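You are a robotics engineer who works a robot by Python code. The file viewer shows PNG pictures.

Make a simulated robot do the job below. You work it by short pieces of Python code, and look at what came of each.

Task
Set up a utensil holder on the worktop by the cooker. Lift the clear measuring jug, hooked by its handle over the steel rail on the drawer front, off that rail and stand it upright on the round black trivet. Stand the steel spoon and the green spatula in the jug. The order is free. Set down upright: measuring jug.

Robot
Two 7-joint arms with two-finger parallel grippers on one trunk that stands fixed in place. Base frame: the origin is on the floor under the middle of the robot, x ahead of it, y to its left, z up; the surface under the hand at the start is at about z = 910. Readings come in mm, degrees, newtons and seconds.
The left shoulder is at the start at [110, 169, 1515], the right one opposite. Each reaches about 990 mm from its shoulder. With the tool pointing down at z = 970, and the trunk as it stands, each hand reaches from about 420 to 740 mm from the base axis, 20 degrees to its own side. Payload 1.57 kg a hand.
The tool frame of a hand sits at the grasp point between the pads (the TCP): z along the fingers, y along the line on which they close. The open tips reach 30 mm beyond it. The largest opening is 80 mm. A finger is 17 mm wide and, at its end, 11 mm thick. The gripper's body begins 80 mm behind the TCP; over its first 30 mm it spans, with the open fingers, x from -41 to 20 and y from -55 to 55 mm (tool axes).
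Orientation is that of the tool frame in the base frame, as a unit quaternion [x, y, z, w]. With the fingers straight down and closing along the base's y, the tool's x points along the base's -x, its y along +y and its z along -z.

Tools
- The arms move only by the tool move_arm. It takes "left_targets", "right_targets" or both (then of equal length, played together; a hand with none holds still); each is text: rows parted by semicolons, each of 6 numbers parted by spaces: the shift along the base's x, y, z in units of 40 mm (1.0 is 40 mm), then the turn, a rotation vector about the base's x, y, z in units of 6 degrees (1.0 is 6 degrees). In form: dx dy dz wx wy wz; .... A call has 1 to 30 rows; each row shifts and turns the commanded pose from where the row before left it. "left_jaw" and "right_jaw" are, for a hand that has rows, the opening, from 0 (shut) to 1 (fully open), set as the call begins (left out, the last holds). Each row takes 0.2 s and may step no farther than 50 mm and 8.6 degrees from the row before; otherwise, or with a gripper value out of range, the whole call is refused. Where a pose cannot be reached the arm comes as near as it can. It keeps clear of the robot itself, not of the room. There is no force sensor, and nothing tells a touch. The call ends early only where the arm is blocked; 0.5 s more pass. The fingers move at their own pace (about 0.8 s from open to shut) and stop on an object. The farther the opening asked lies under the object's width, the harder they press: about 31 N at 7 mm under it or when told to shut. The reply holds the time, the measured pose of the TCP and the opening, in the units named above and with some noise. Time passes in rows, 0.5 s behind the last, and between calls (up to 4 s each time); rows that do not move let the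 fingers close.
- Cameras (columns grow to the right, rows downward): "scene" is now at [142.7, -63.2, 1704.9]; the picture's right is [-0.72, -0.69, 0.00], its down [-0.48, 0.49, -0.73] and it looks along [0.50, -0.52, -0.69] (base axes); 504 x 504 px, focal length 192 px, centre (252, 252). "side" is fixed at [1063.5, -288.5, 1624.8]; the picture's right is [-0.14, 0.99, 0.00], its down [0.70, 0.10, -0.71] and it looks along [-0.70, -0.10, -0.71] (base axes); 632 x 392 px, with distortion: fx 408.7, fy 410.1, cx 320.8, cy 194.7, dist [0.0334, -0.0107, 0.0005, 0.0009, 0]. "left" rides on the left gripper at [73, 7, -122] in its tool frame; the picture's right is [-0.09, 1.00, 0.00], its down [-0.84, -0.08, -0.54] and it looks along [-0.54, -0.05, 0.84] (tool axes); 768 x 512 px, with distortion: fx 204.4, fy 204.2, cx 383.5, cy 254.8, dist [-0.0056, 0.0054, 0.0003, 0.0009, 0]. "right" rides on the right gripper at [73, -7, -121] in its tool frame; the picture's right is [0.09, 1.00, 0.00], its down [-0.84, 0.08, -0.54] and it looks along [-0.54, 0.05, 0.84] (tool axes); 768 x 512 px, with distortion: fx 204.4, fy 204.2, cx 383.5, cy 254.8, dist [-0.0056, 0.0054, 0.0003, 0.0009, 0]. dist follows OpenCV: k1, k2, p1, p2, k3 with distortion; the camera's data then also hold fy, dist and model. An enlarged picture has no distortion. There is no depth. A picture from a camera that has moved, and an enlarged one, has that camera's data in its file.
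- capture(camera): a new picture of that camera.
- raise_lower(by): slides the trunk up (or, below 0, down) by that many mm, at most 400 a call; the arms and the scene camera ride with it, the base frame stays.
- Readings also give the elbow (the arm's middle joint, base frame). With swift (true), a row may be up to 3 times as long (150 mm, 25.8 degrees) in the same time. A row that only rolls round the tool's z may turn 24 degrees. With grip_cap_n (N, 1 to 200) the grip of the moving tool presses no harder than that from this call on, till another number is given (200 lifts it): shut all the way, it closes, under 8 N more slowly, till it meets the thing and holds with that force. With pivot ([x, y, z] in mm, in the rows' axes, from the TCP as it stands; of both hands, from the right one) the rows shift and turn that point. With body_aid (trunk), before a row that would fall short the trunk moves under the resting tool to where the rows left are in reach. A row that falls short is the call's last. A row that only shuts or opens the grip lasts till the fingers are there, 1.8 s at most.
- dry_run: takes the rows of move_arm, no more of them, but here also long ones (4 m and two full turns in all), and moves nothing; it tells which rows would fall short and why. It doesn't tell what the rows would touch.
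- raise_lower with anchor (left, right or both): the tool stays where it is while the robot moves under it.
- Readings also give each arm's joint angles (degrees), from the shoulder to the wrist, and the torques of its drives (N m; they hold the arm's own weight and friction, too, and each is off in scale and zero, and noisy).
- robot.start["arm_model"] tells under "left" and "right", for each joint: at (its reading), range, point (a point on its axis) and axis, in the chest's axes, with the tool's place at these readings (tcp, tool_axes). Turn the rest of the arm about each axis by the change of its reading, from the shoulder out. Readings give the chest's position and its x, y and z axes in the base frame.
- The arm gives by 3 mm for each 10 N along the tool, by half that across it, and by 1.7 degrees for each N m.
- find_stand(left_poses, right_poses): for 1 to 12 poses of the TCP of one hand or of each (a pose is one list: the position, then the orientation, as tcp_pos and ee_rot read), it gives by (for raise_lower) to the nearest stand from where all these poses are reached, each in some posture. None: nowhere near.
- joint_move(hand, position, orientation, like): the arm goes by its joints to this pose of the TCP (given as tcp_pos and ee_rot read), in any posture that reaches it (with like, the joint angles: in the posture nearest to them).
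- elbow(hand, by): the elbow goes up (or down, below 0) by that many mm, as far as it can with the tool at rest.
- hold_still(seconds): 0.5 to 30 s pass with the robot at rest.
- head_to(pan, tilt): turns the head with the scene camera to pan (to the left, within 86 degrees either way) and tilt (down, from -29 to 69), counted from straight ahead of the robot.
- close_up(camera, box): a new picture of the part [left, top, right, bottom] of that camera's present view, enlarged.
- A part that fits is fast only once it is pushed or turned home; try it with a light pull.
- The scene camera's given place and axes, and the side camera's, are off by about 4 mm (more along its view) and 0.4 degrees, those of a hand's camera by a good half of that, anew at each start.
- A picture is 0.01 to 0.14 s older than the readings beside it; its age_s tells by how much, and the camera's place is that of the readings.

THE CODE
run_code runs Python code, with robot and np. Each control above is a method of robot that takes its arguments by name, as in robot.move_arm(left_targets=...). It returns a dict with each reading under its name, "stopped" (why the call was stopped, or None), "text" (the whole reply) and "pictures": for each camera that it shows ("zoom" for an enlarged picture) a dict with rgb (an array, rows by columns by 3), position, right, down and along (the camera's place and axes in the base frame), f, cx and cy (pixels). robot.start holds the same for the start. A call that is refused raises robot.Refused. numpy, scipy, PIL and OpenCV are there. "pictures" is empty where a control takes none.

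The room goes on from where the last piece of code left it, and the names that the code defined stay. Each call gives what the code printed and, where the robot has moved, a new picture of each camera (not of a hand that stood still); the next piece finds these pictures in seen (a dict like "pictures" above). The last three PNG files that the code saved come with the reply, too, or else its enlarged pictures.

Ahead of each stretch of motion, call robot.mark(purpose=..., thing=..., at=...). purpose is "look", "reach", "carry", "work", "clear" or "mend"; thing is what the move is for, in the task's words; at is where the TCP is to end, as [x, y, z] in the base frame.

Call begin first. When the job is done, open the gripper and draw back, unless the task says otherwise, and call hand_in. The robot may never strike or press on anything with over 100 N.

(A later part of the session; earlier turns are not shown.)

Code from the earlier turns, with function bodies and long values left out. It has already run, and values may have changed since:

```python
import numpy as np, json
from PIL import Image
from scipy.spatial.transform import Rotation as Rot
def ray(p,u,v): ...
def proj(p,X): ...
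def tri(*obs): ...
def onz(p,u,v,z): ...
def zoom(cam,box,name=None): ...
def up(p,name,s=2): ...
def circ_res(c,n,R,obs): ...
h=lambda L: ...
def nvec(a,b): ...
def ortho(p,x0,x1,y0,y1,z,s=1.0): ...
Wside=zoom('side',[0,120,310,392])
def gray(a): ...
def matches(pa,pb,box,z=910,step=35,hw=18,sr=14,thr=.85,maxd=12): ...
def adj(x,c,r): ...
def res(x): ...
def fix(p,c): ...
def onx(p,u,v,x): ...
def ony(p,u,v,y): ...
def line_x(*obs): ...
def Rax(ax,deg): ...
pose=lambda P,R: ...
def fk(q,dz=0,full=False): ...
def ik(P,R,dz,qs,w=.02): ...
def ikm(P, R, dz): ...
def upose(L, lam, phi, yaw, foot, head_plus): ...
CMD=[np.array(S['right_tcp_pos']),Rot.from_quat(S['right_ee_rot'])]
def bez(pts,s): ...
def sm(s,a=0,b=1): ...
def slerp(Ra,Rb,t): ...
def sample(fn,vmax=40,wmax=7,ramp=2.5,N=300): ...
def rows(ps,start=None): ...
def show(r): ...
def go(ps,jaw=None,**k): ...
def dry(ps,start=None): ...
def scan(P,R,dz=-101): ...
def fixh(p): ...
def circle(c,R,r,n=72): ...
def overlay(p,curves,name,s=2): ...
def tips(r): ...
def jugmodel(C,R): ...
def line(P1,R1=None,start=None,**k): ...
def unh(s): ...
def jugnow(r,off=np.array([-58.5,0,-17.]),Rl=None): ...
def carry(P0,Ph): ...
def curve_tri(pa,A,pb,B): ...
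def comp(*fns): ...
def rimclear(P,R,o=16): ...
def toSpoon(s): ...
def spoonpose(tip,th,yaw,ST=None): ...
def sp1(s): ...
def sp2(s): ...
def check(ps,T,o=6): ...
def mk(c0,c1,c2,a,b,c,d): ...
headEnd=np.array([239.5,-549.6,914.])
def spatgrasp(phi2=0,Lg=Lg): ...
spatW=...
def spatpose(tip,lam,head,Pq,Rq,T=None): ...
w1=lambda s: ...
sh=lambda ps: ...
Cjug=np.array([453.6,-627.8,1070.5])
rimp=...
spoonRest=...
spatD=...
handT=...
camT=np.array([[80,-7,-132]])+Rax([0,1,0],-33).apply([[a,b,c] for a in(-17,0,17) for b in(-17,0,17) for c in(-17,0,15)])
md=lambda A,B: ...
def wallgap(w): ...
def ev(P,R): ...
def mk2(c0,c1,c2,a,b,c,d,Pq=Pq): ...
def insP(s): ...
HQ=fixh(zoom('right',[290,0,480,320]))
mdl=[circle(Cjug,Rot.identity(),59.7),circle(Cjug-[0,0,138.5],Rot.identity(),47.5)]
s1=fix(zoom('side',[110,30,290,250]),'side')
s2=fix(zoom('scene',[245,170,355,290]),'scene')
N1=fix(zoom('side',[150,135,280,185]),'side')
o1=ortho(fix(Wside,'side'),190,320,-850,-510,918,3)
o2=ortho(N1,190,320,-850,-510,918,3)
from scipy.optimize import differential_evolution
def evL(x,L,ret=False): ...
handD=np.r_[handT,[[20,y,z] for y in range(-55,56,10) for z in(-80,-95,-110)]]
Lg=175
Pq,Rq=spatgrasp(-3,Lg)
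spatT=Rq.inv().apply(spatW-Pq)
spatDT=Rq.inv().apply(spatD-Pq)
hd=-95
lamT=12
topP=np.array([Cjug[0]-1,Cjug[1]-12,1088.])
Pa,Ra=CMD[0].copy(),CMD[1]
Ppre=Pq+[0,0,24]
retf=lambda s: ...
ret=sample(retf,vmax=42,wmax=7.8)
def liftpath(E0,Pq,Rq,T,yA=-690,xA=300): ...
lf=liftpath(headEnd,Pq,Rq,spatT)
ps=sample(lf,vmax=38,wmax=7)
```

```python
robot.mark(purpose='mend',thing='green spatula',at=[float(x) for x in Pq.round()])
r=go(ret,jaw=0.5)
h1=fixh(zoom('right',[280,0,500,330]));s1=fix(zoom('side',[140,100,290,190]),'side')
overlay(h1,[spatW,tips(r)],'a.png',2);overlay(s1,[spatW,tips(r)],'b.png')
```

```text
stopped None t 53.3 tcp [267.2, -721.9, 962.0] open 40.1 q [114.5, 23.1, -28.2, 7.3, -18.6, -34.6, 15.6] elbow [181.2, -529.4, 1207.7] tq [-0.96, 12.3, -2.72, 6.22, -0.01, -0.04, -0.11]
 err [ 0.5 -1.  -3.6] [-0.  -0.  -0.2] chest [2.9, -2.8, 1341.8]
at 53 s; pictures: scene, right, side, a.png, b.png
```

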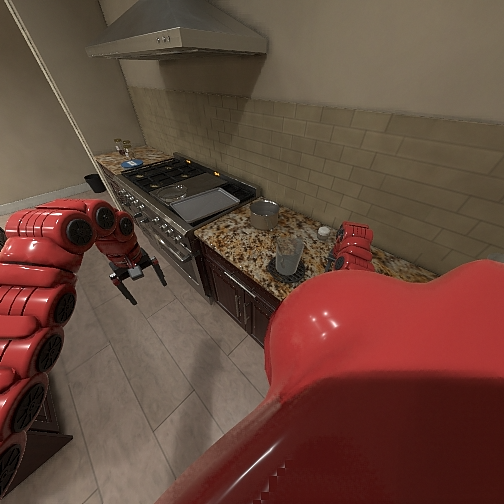

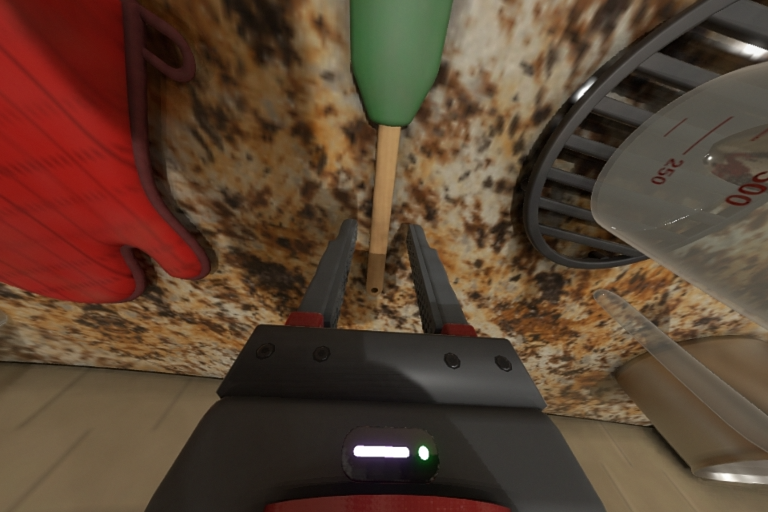

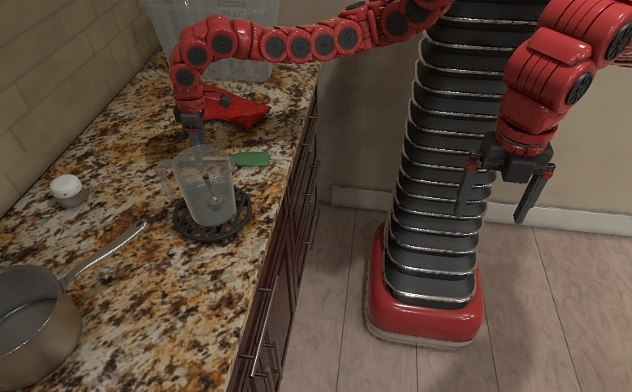

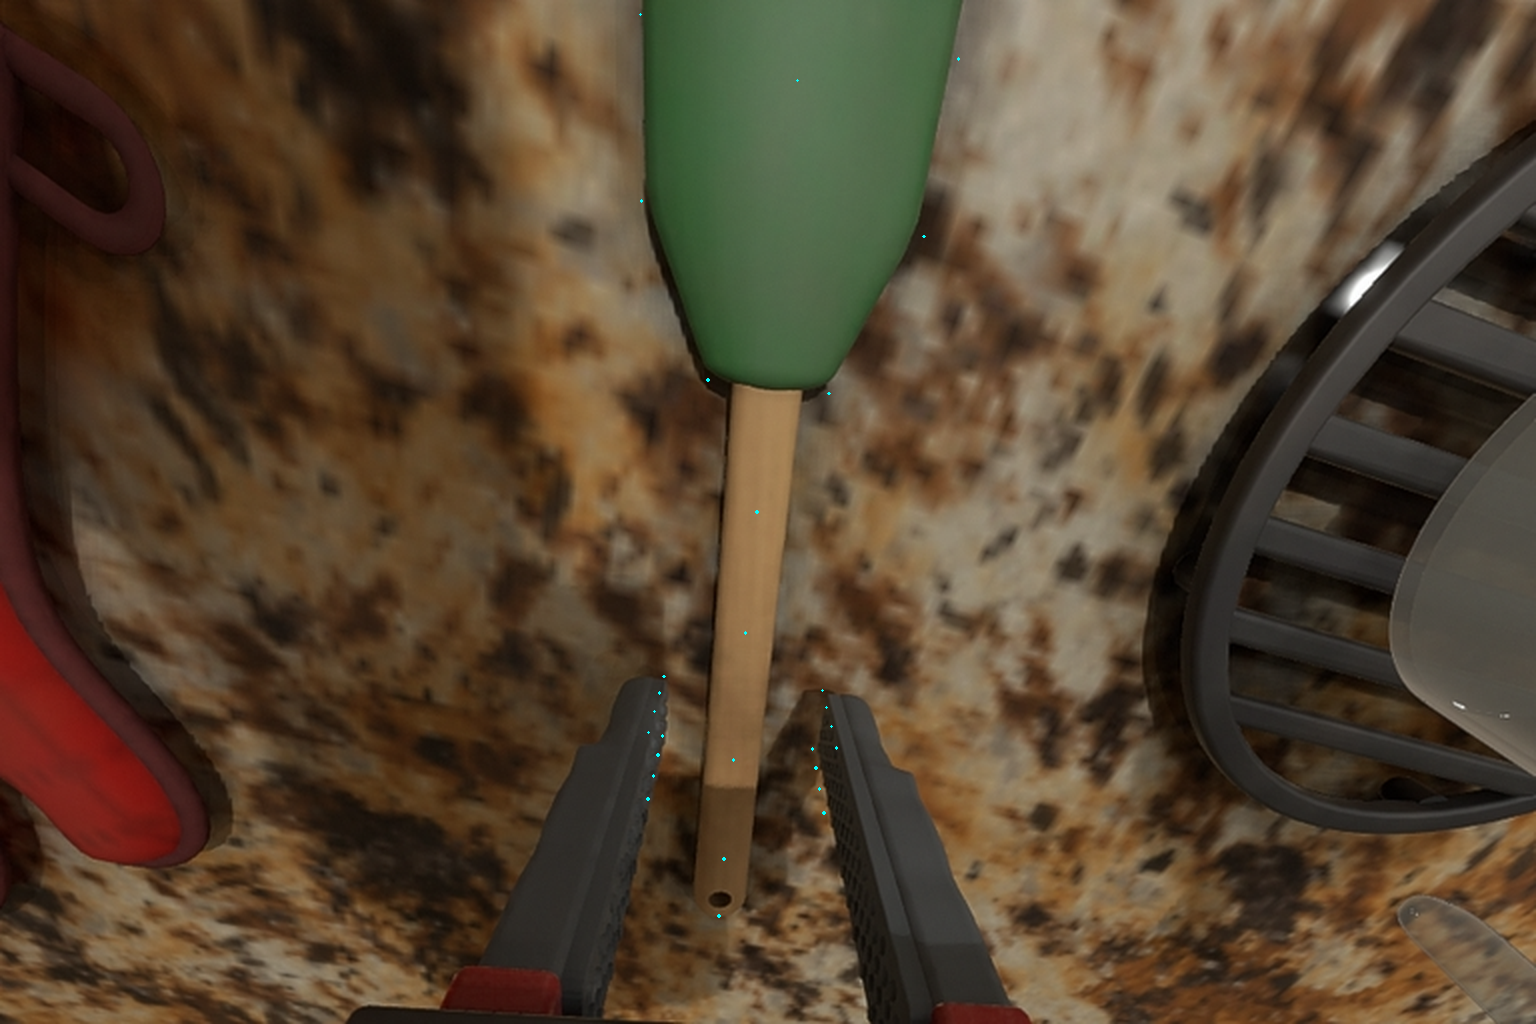

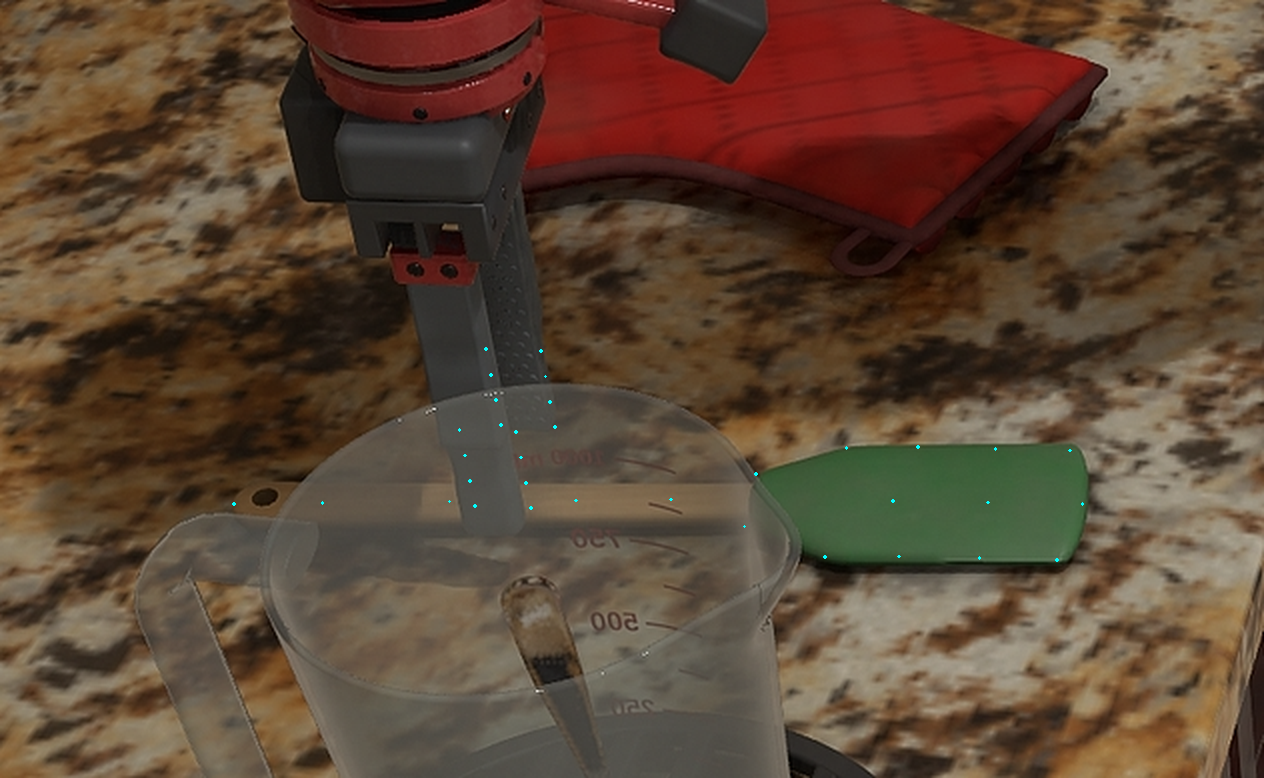

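```python
Pq2=Pq+[-1.6,0,1.4];P0=CMD[0].copy()
r=go([(P0+(Pq2-P0)*f,Rq) for f in(.25,.62,.88,1)])
print([robot.capture(camera='right').get('right_tcp_pos') for _ in range(3)])
G0=fixh(zoom('right',[335,170,435,300]));up(G0,'a.png',1)
G1=fix(zoom('side',[170,135,230,175]),'side');overlay(G1,[tips(r)],'b.png',2)
```

```text
stopped None t 54.4 tcp [265.2, -719.3, 941.1] open 40.1 q [114.0, 22.3, -27.4, 6.6, -19.8, -33.0, 15.3] elbow [182.4, -528.1, 1199.1] tq [-0.43, 12.37, -3.35, 5.41, -0.11, 0.05, -0.1]
 err [ 0.1  1.6 -1.9] [-0.  -0.  -0.2] chest [2.7, -2.0, 1352.9]
[None, None, None]
at 54 s; pictures: scene, right, side, a.png, b.png
```

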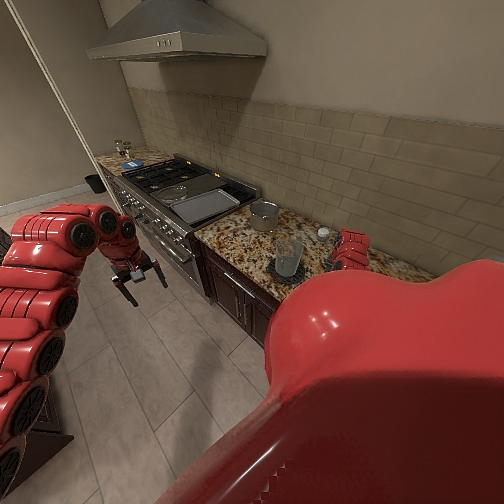

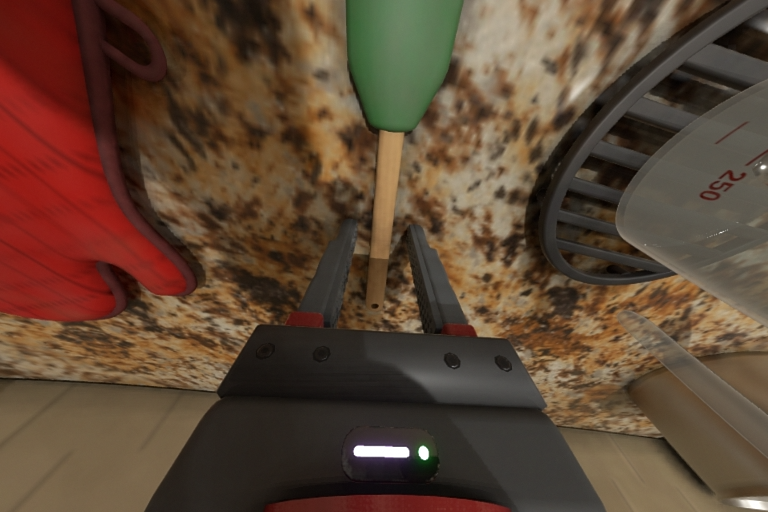

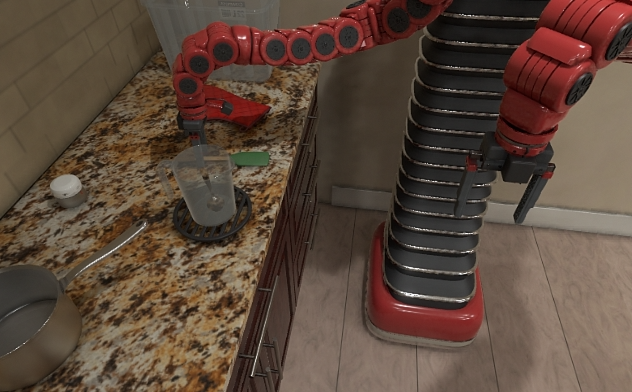

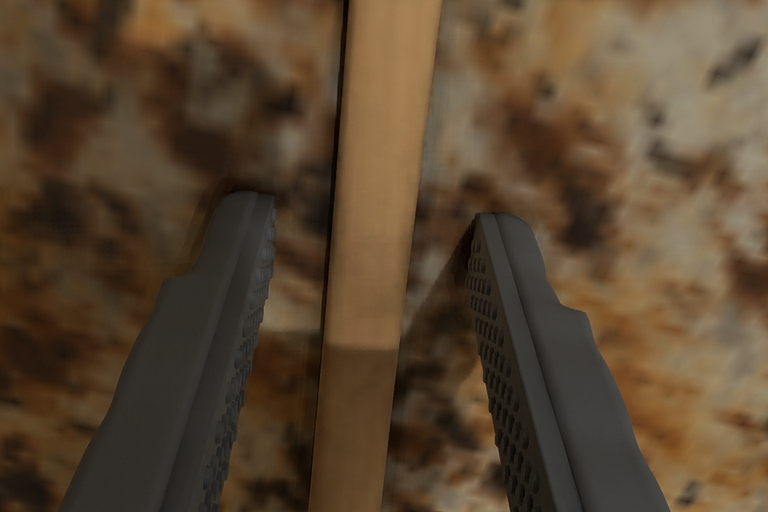

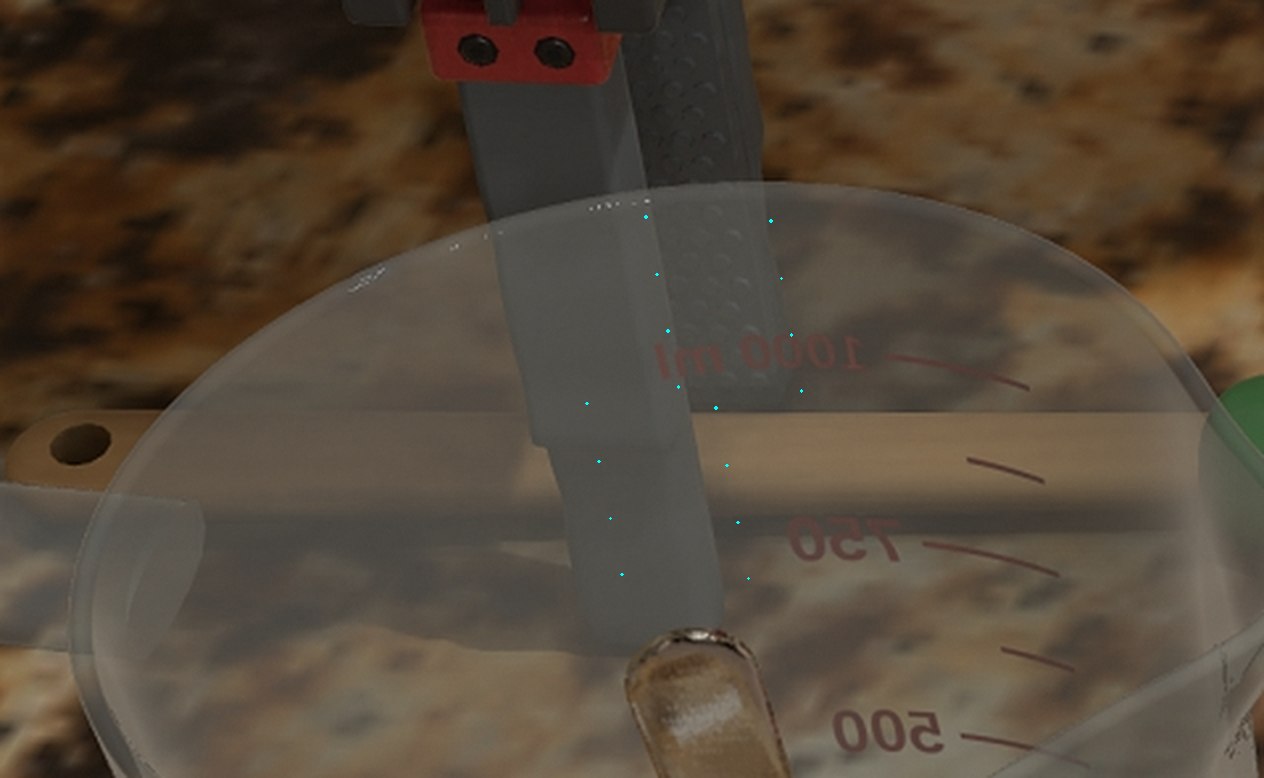

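```python
r=go([(CMD[0]+[0,0,-.5],Rq)],jaw=0.0)
Pm=np.array(r['right_tcp_pos']);Rm=Rot.from_quat(r['right_ee_rot'])
spatT=Rm.inv().apply(spatW+[-.5,1,0]-Pm);spatDT=Rm.inv().apply(spatD+[-.5,1,0]-Pm)
G0=fixh(zoom('right',[280,0,500,330]))
if 10<r['right_opening']<20:
    Pc=CMD[0].copy();E0=Pc+Rq.apply(spatT[0])
    lf=liftpath(E0,Pc,Rq,spatT)
    sA=0.115
    a=sample(lambda s:lf(s*sA),vmax=18,wmax=5);print([(p.round(0),(p+R.apply(spatT[0])).round(0)) for p,R in a])
    robot.mark(purpose='carry',thing='green spatula',at=[float(x) for x in insP(1)[0].round()])
    r=go(a)
    G2=fixh(zoom('right',[280,0,500,330]))
    Image.fromarray(np.hstack([G0['rgb'][:,200:570],G2['rgb'][:,200:570]])).save('a.png')
    Pm=np.array(r['right_tcp_pos']);Rm=Rot.from_quat(r['right_ee_rot'])
    G1=fix(zoom('side',[140,100,290,190]),'side');overlay(G1,[Pm+Rm.apply(spatT)],'b.png',2)
```

```text
stopped None t 55.7 tcp [265.2, -719.5, 941.3] open 15.8 q [113.7, 22.4, -27.1, 6.6, -19.4, -33.0, 15.4] elbow [182.4, -528.1, 1199.1] tq [-0.06, 10.12, -2.52, 1.91, -0.08, -0.56, -0.17]
 err [ 0.1  1.4 -1.2] [-0.1 -0.1 -0.2] chest [2.7, -2.0, 1352.9]
[(array([ 265., -721.,  947.]), array([ 238., -550.,  917.])), (array([ 265., -720.,  959.]), array([ 239., -552.,  920.])), (array([ 266., -720.,  974.]), array([ 240., -555.,  921.])), (array([ 267., -720.,  984.]), array([ 242., -559.,  922.])), (array([ 267., -721.,  988.]), array([ 242., -560.,  922.]))]
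stopped None t 57.5 tcp [266.8, -721.0, 986.9] open 15.8 q [115.4, 14.3, -36.8, 14.9, -53.0, -34.2, -0.8] elbow [226.8, -458.9, 1184.5] tq [-0.8, 11.55, -7.75, 4.13, -0.05, 0.23, -0.15]
 err [-0.6 -0.3 -1.4] [-0.1  0.2  0.2] chest [2.9, -2.0, 1351.2]
at 58 s; pictures: scene, right, side, a.png, b.png
```

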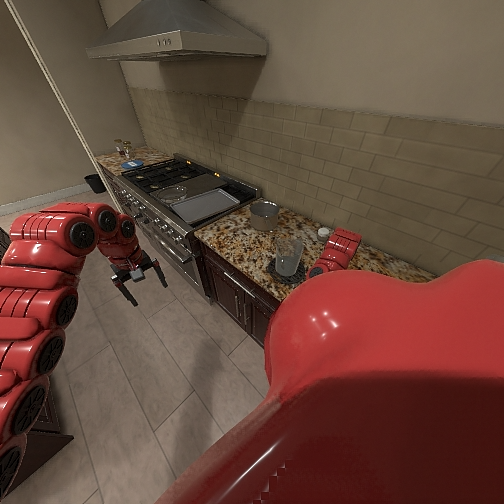

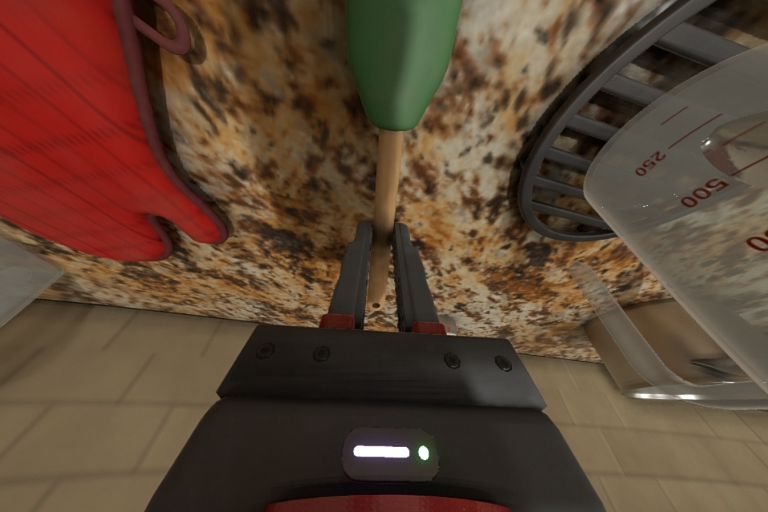

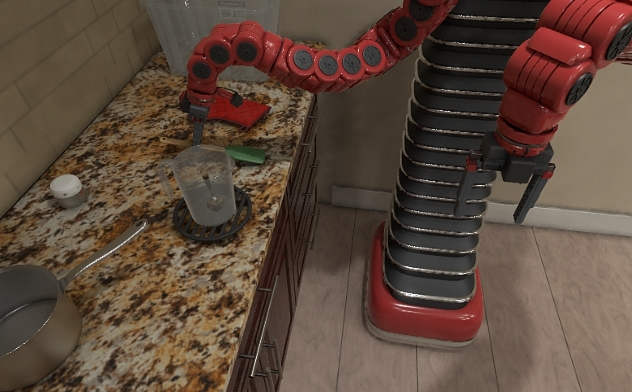

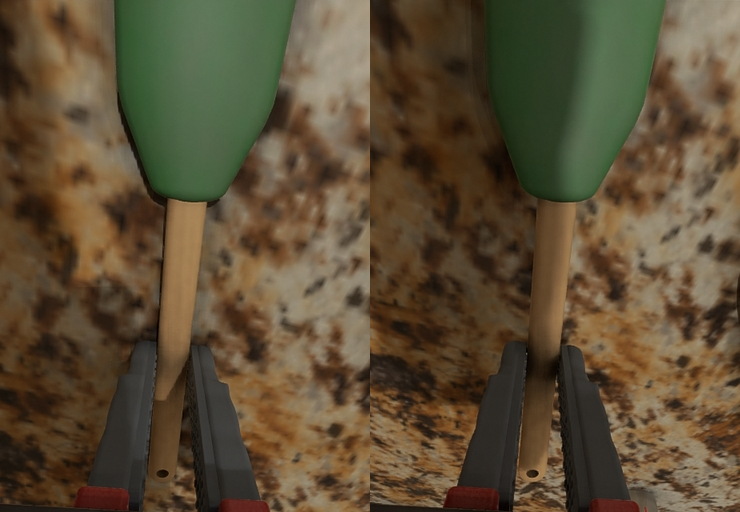

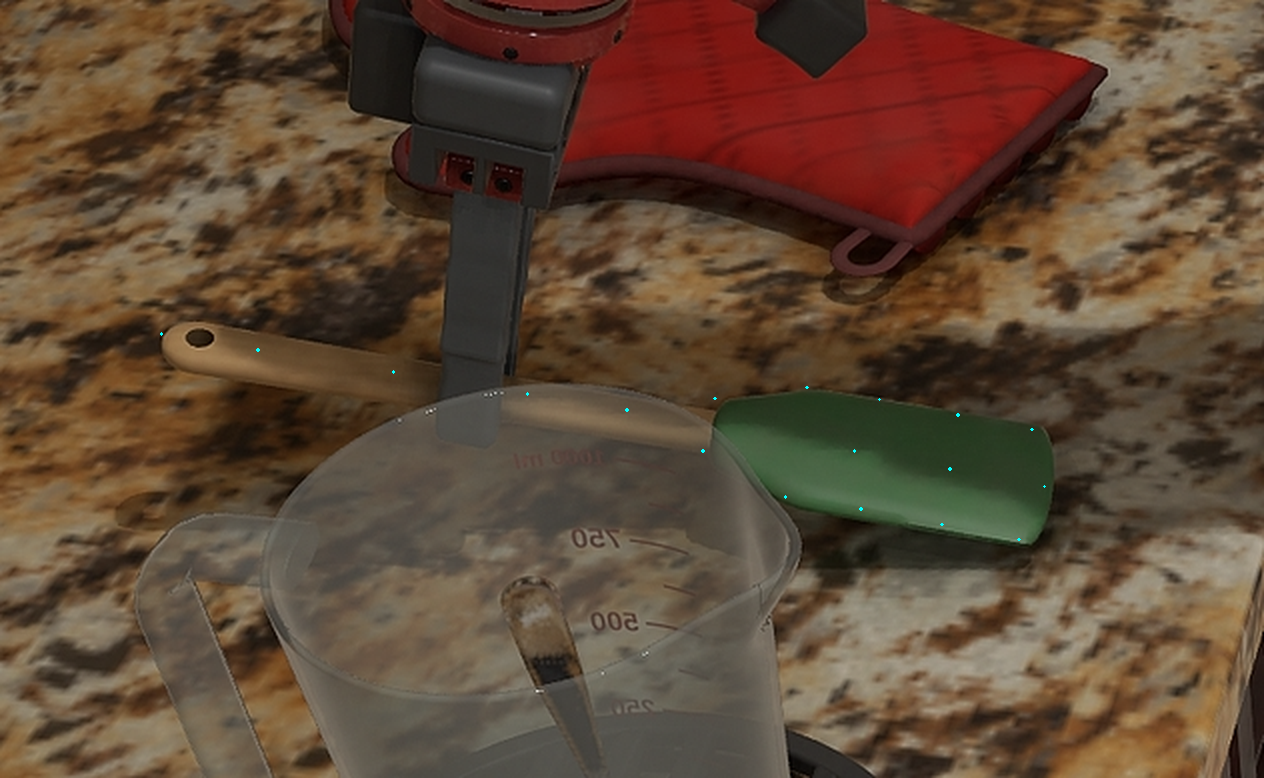

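```python
ps=sample(lambda s:lf(sA+(1-sA)*s),vmax=36,wmax=6.5)
t=robot.dry_run(right_targets=rows(ps+[insP(s) for s in(.2,.4,.6,.8,1)]))['text'];print(len(ps),t)
print([ev(*insP(s)) for s in np.linspace(0,1,8)])
if 'every row' in t:
    r=go(ps)
    Pm=np.array(r['right_tcp_pos']);Rm=Rot.from_quat(r['right_ee_rot']);w=Pm+Rm.apply(spatT)
    s1=fix(zoom('side',[110,0,290,250]),'side');s2=fix(zoom('scene',[245,170,355,290]),'scene');h1=fixh(zoom('right',[280,0,500,330]))
    overlay(s1,[w]+mdl,'a.png',3);overlay(s2,[w]+mdl,'b.png',2);Image.fromarray(np.hstack([G0['rgb'][:,200:570],h1['rgb'][:,200:570]])).save('c.png')
```

```text
18 every row is in reach
[[48, 99, 127, 111], [43, 27, 107, 95], [35, 23, 86, 82], [29, 21, 66, 74], [23, 16, 48, 58], [11, 14, 34, 37], [9, 12, 31, 20], [12, 10, 22, 16]]
stopped None t 62.3 tcp [451.7, -648.9, 1261.2] open 15.7 q [40.5, 14.3, -17.6, 25.9, -88.6, -23.8, 24.8] elbow [406.3, -281.9, 1163.8] tq [-0.61, 14.47, -0.12, 3.95, -0.46, 0.83, -0.18]
 err [ 0.   0.4 -1.6] [0.2 0.  0.1] chest [4.5, -0.8, 1359.4]
at 62 s; pictures: scene, right, side, a.png, b.png, c.png
```

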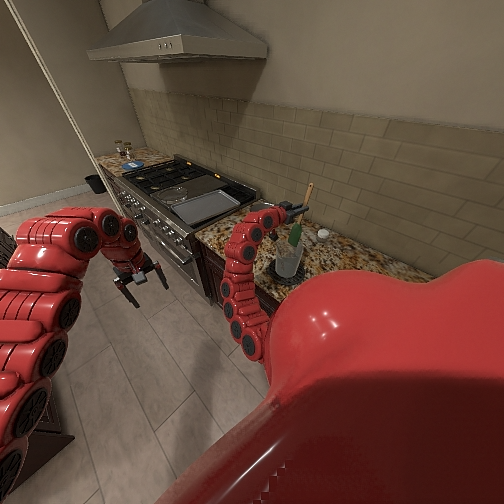

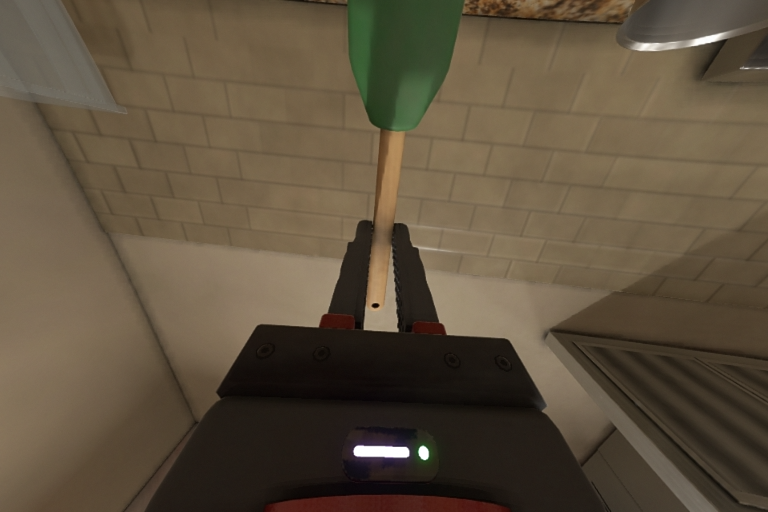

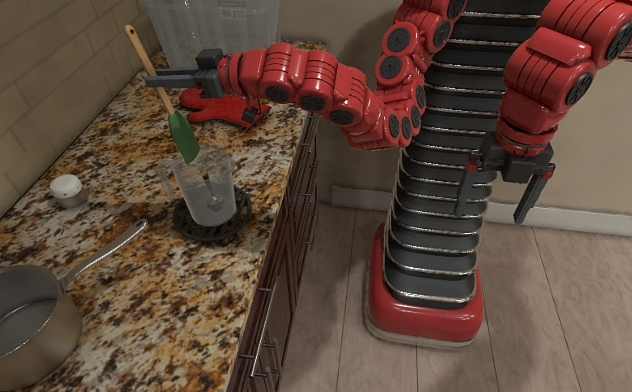

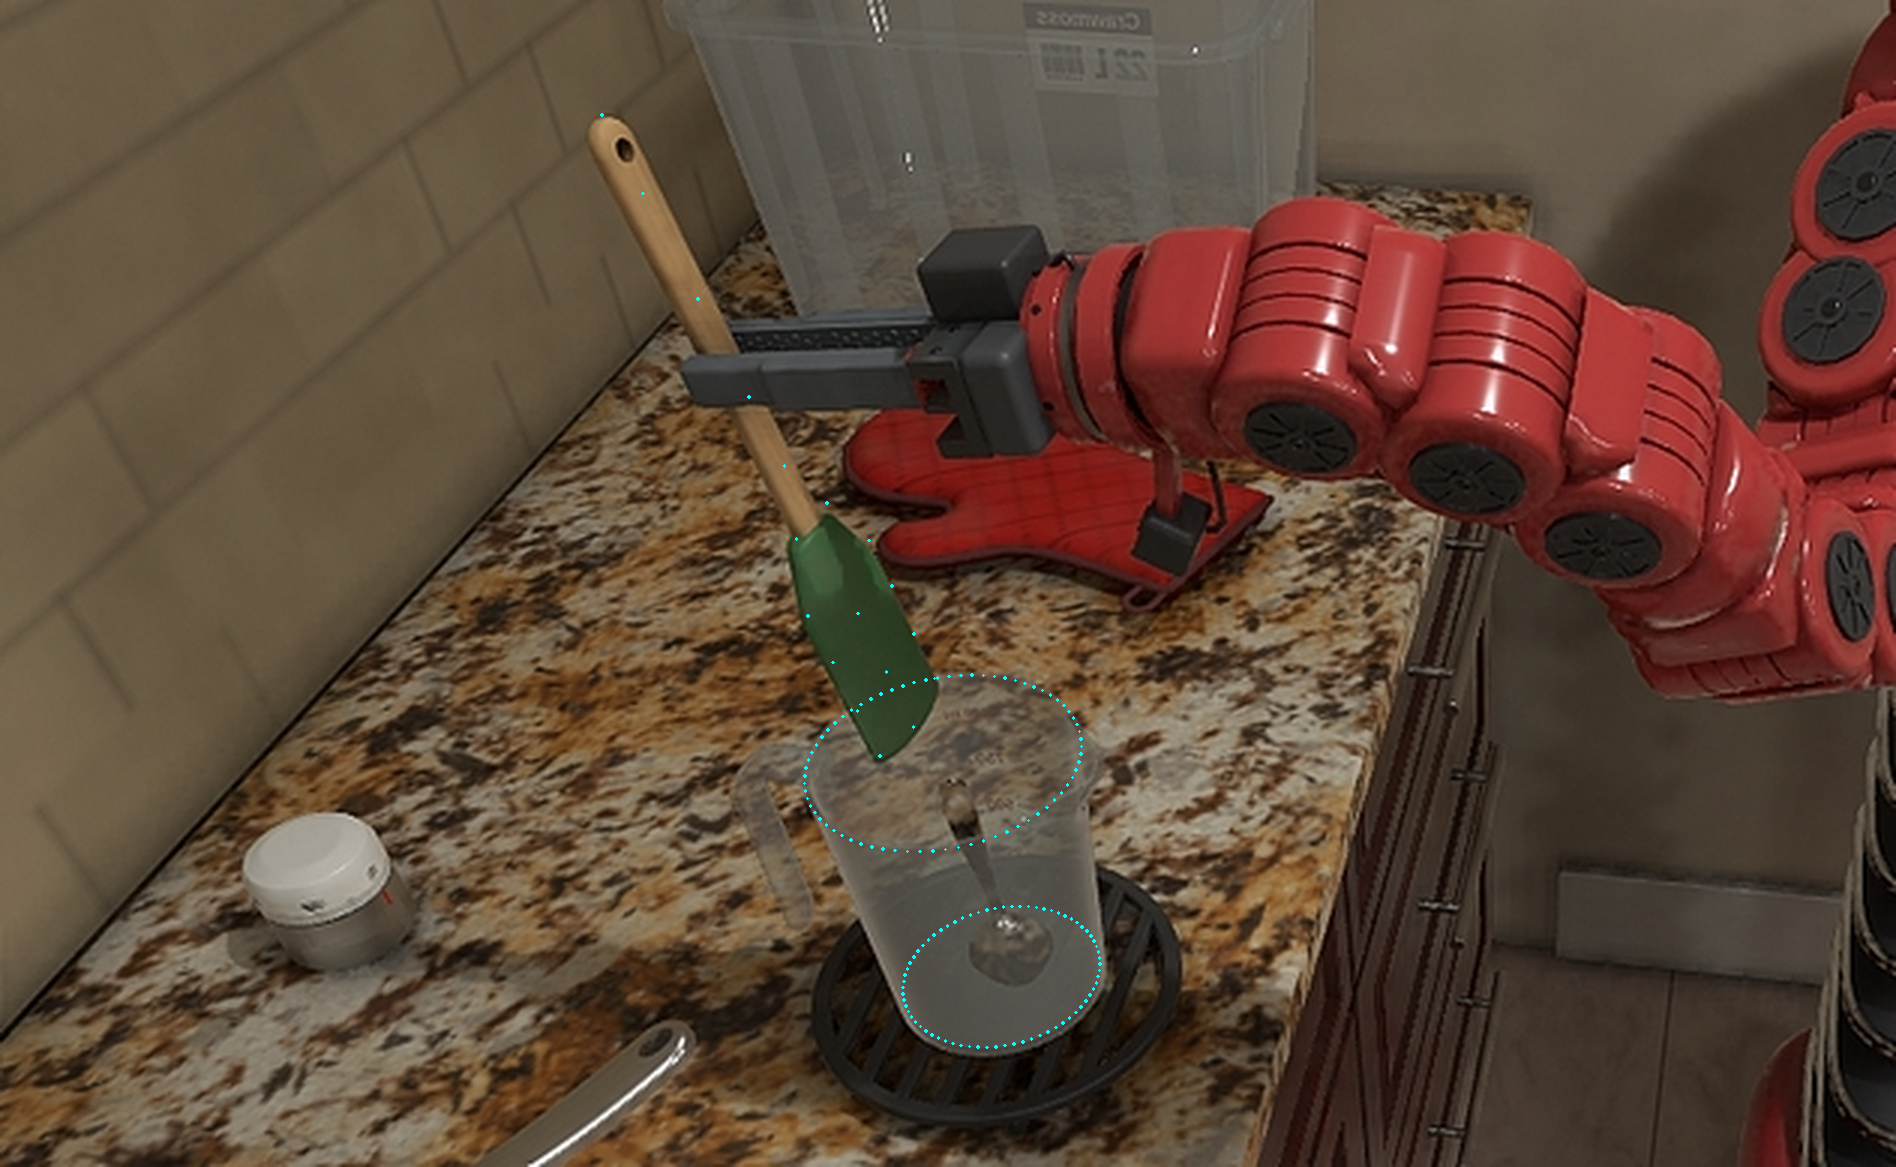

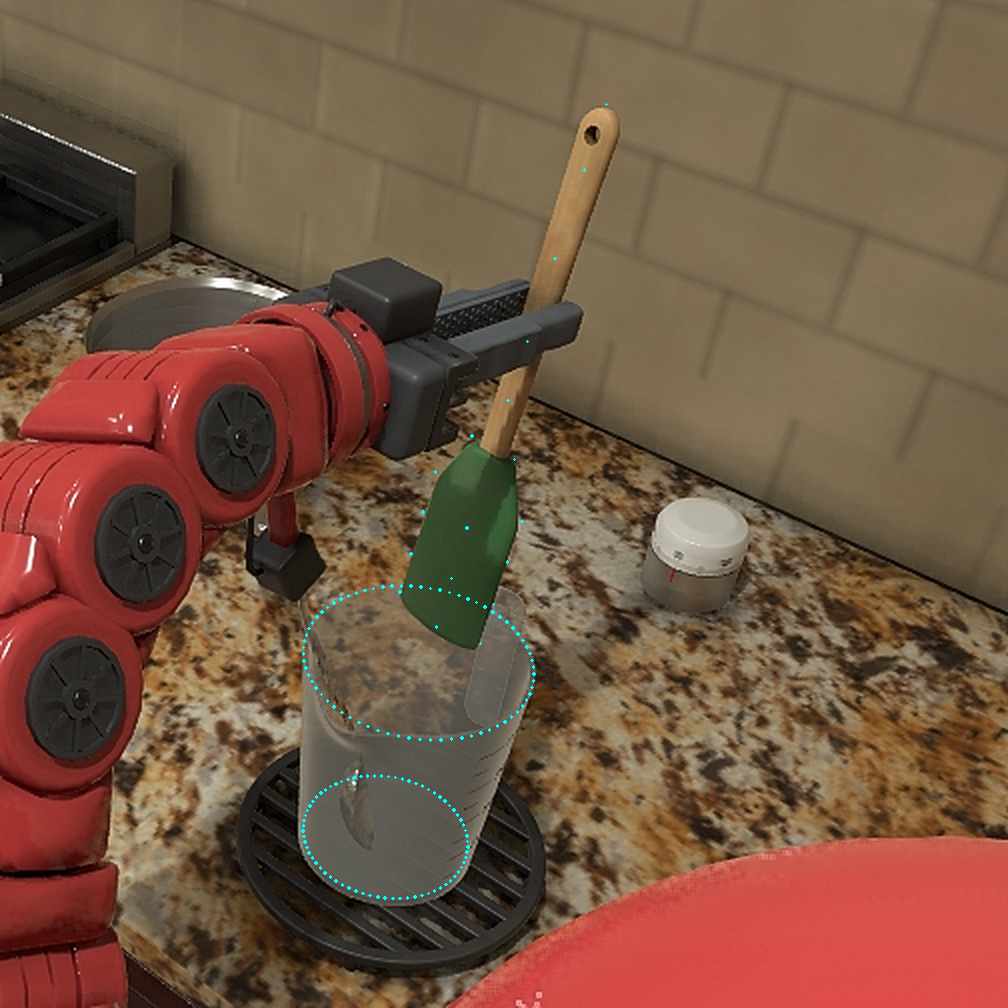

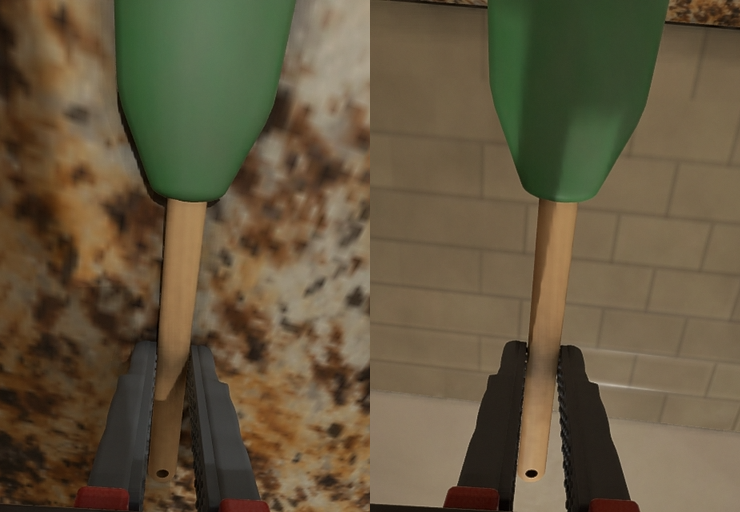

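```python
print(tri((s1,(879-1)/3,(762-1)/3),(s2,401/2,596/2)),w[2],tri((s1,(938-1)/3,(690-1)/3),(s2,474/2,650/2)),w[1])
footP=np.array([Cjug[0]-2,Cjug[1]-13,935.]);lamF=13.5;hd0=hd
def insP(s): return spatpose(topP*(1-s)+footP*s,lamT+(lamF-lamT)*sm(s),hd0+2*sm(s),Pq,Rq,spatT)
ins=sample(insP,vmax=26,ramp=3)
print([ev(*p) for p in ins])
t=robot.dry_run(right_targets=rows(ins))['text'];print(t)
if 'every row' in t:
    r=go(ins)
    Pm=np.array(r['right_tcp_pos']);Rm=Rot.from_quat(r['right_ee_rot']);w=Pm+Rm.apply(spatT);print(w[0])
    s1=fix(zoom('side',[130,80,290,250]),'side');s2=fix(zoom('scene',[255,205,335,290]),'scene');h1=fixh(zoom('right',[280,0,500,330]))
    overlay(s1,[w]+mdl,'a.png',2);overlay(s2,[w]+mdl,'b.png',2)
```

```text
(array([ 478.9, -644. , 1088.4]), [0.2, 0.2]) [ 479.34149048 -642.45900988 1092.15882509] (array([ 427.3, -636.5, 1087.5]), [0.1, 0.1]) [ 425.52402926 -637.77971405 1092.47098839]
[[47, 99, 122, 106], [43, 33, 109, 97], [37, 25, 90, 84], [30, 21, 68, 75], [23, 16, 48, 59], [10, 13, 32, 37], [8, 11, 28, 20], [10, 9, 31, 16], [12, 9, 25, 17]]
every row is in reach
stopped None t 64.7 tcp [448.7, -654.7, 1109.5] open 15.7 q [42.6, 8.7, -14.5, 24.1, -85.5, -20.5, 45.2] elbow [357.7, -269.1, 1070.2] tq [-1.28, 6.92, -1.42, 0.53, -0.46, -0.93, -0.19]
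 err [-2.1  0.2  0. ] [ 0.  -0.1 -0.2] chest [4.0, -1.0, 1360.2]
[ 449.9177796  -640.6241849   935.03244301]
at 65 s; pictures: scene, right, side, a.png, b.png
```

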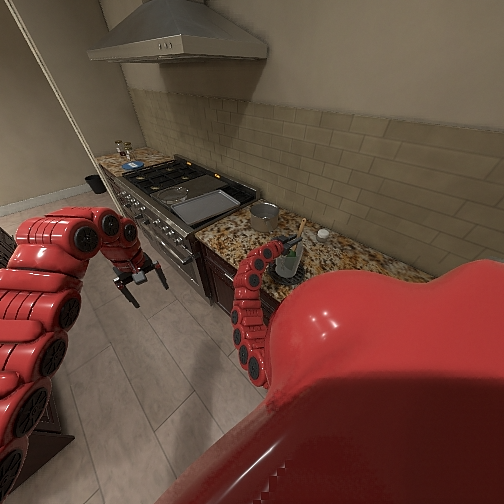

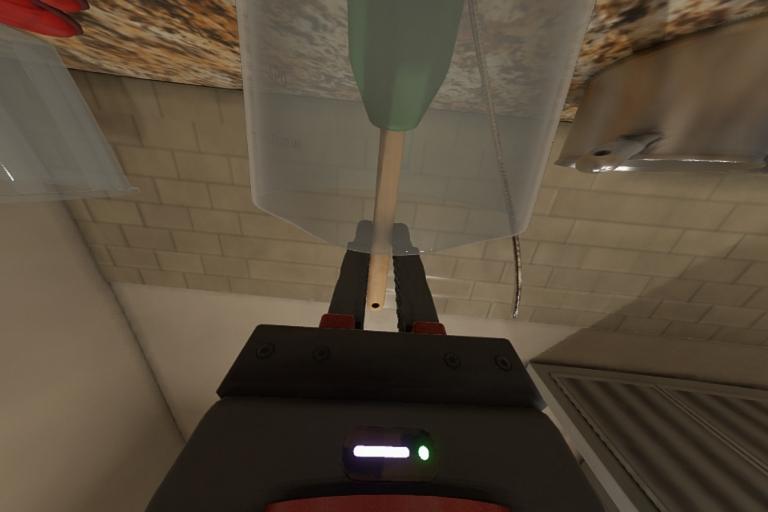

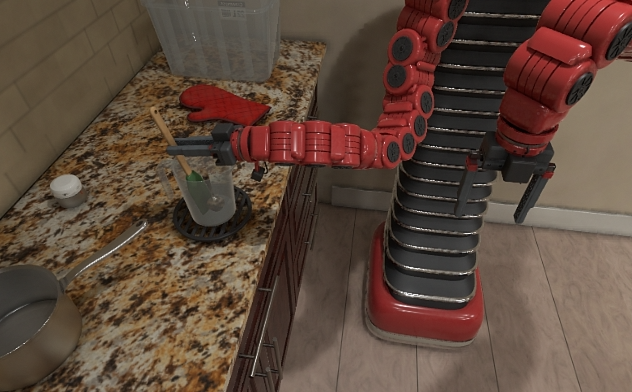

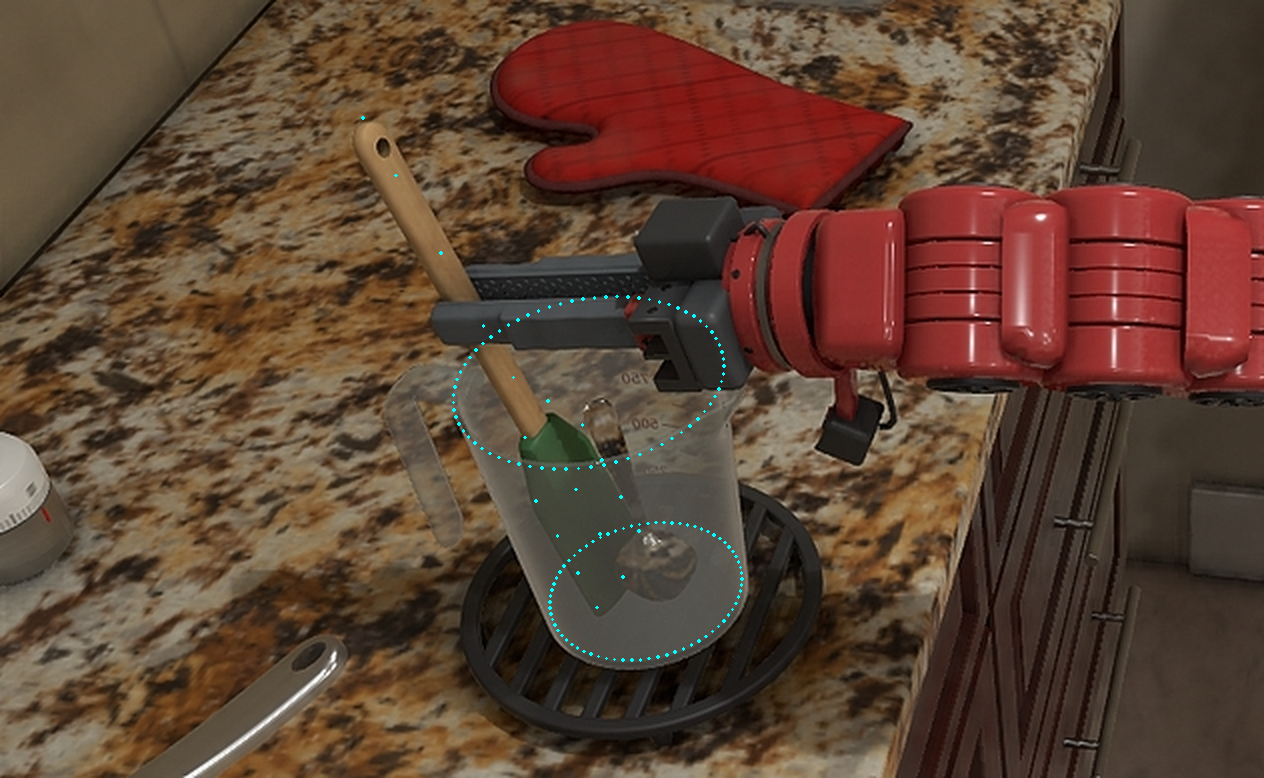

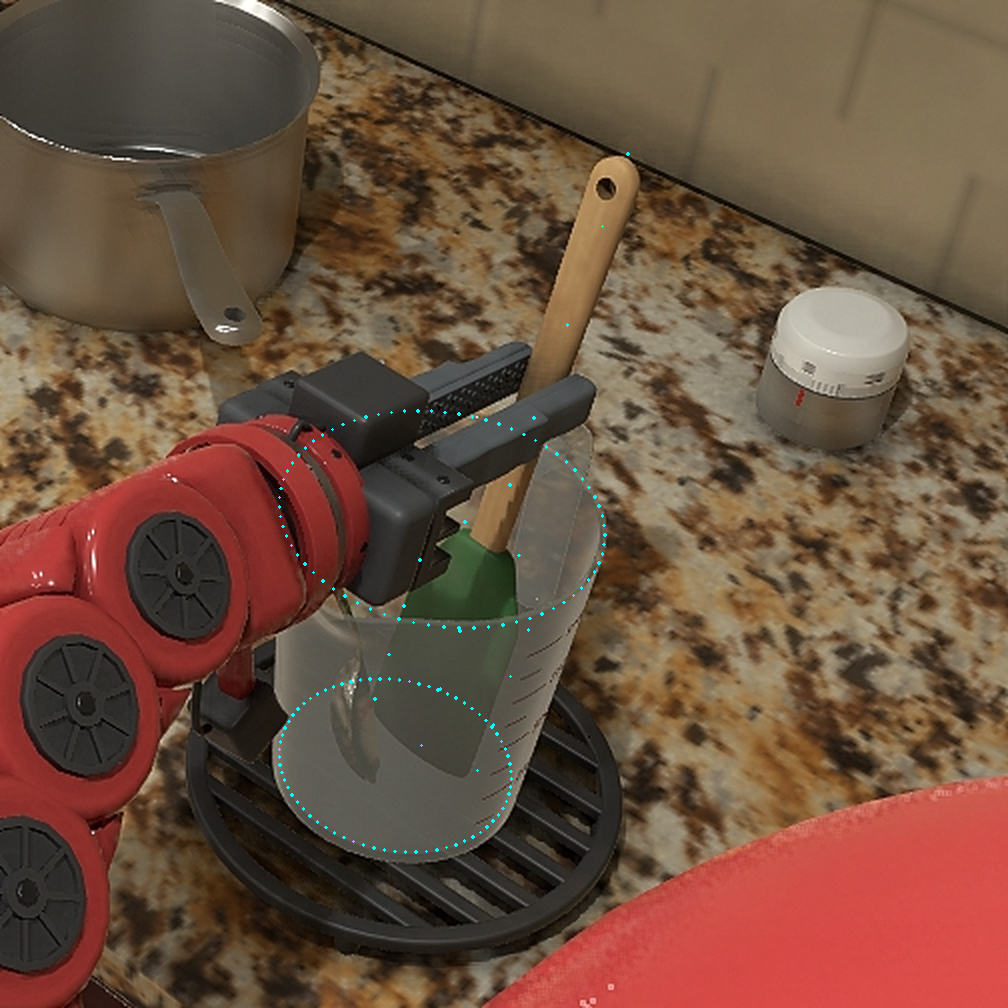

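```python
P0,R0=CMD[0].copy(),CMD[1];Pe=P0+[15,105,135]
out=sample(lambda s:(bez([P0,P0+[0,30,25],Pe-[5,30,50],Pe],s),R0),vmax=32)
print([round(md(P+R.apply(np.r_[handD,camT]),np.r_[rimp,spoonRest])) for P,R in out])
t=robot.dry_run(right_targets=rows(out))['text'];print(t)
if 'every row' in t:
    robot.mark(purpose='clear',thing='green spatula',at=[float(x) for x in Pe.round()])
    r=go([tuple(CMD)],jaw=0.5)
    r=go(out)
    s1=fix(zoom('side',[120,80,290,250]),'side');s2=fix(zoom('scene',[255,205,335,290]),'scene')
    overlay(s1,mdl,'a.png',2);overlay(s2,mdl,'b.png',2)
```

```text
[22, 30, 42, 58, 75, 96, 112, 120]
every row is in reach
stopped None t 65.5 tcp [451.2, -654.5, 1107.9] open 39.8 q [42.5, 8.7, -14.4, 24.1, -85.5, -20.5, 45.4] elbow [357.7, -269.1, 1070.2] tq [-0.4, 12.67, -0.18, 5.54, -0.75, 0.56, -0.11]
 err [ 0.4  0.4 -1.6] [-0.1 -0.1 -0.1] chest [2.4, -0.8, 1360.0]
stopped None t 67.7 tcp [464.7, -550.5, 1244.2] open 39.8 q [23.5, 12.4, -17.7, 28.7, -99.2, -25.2, 24.5] elbow [406.3, -188.7, 1152.8] tq [-1.02, 12.5, 0.96, 2.52, -0.54, 0.61, 0.02]
 err [-1.1 -0.6 -0.3] [ 0.1 -0.1  0. ] chest [3.2, -1.0, 1357.3]
at 68 s; pictures: scene, right, side, a.png, b.png
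```

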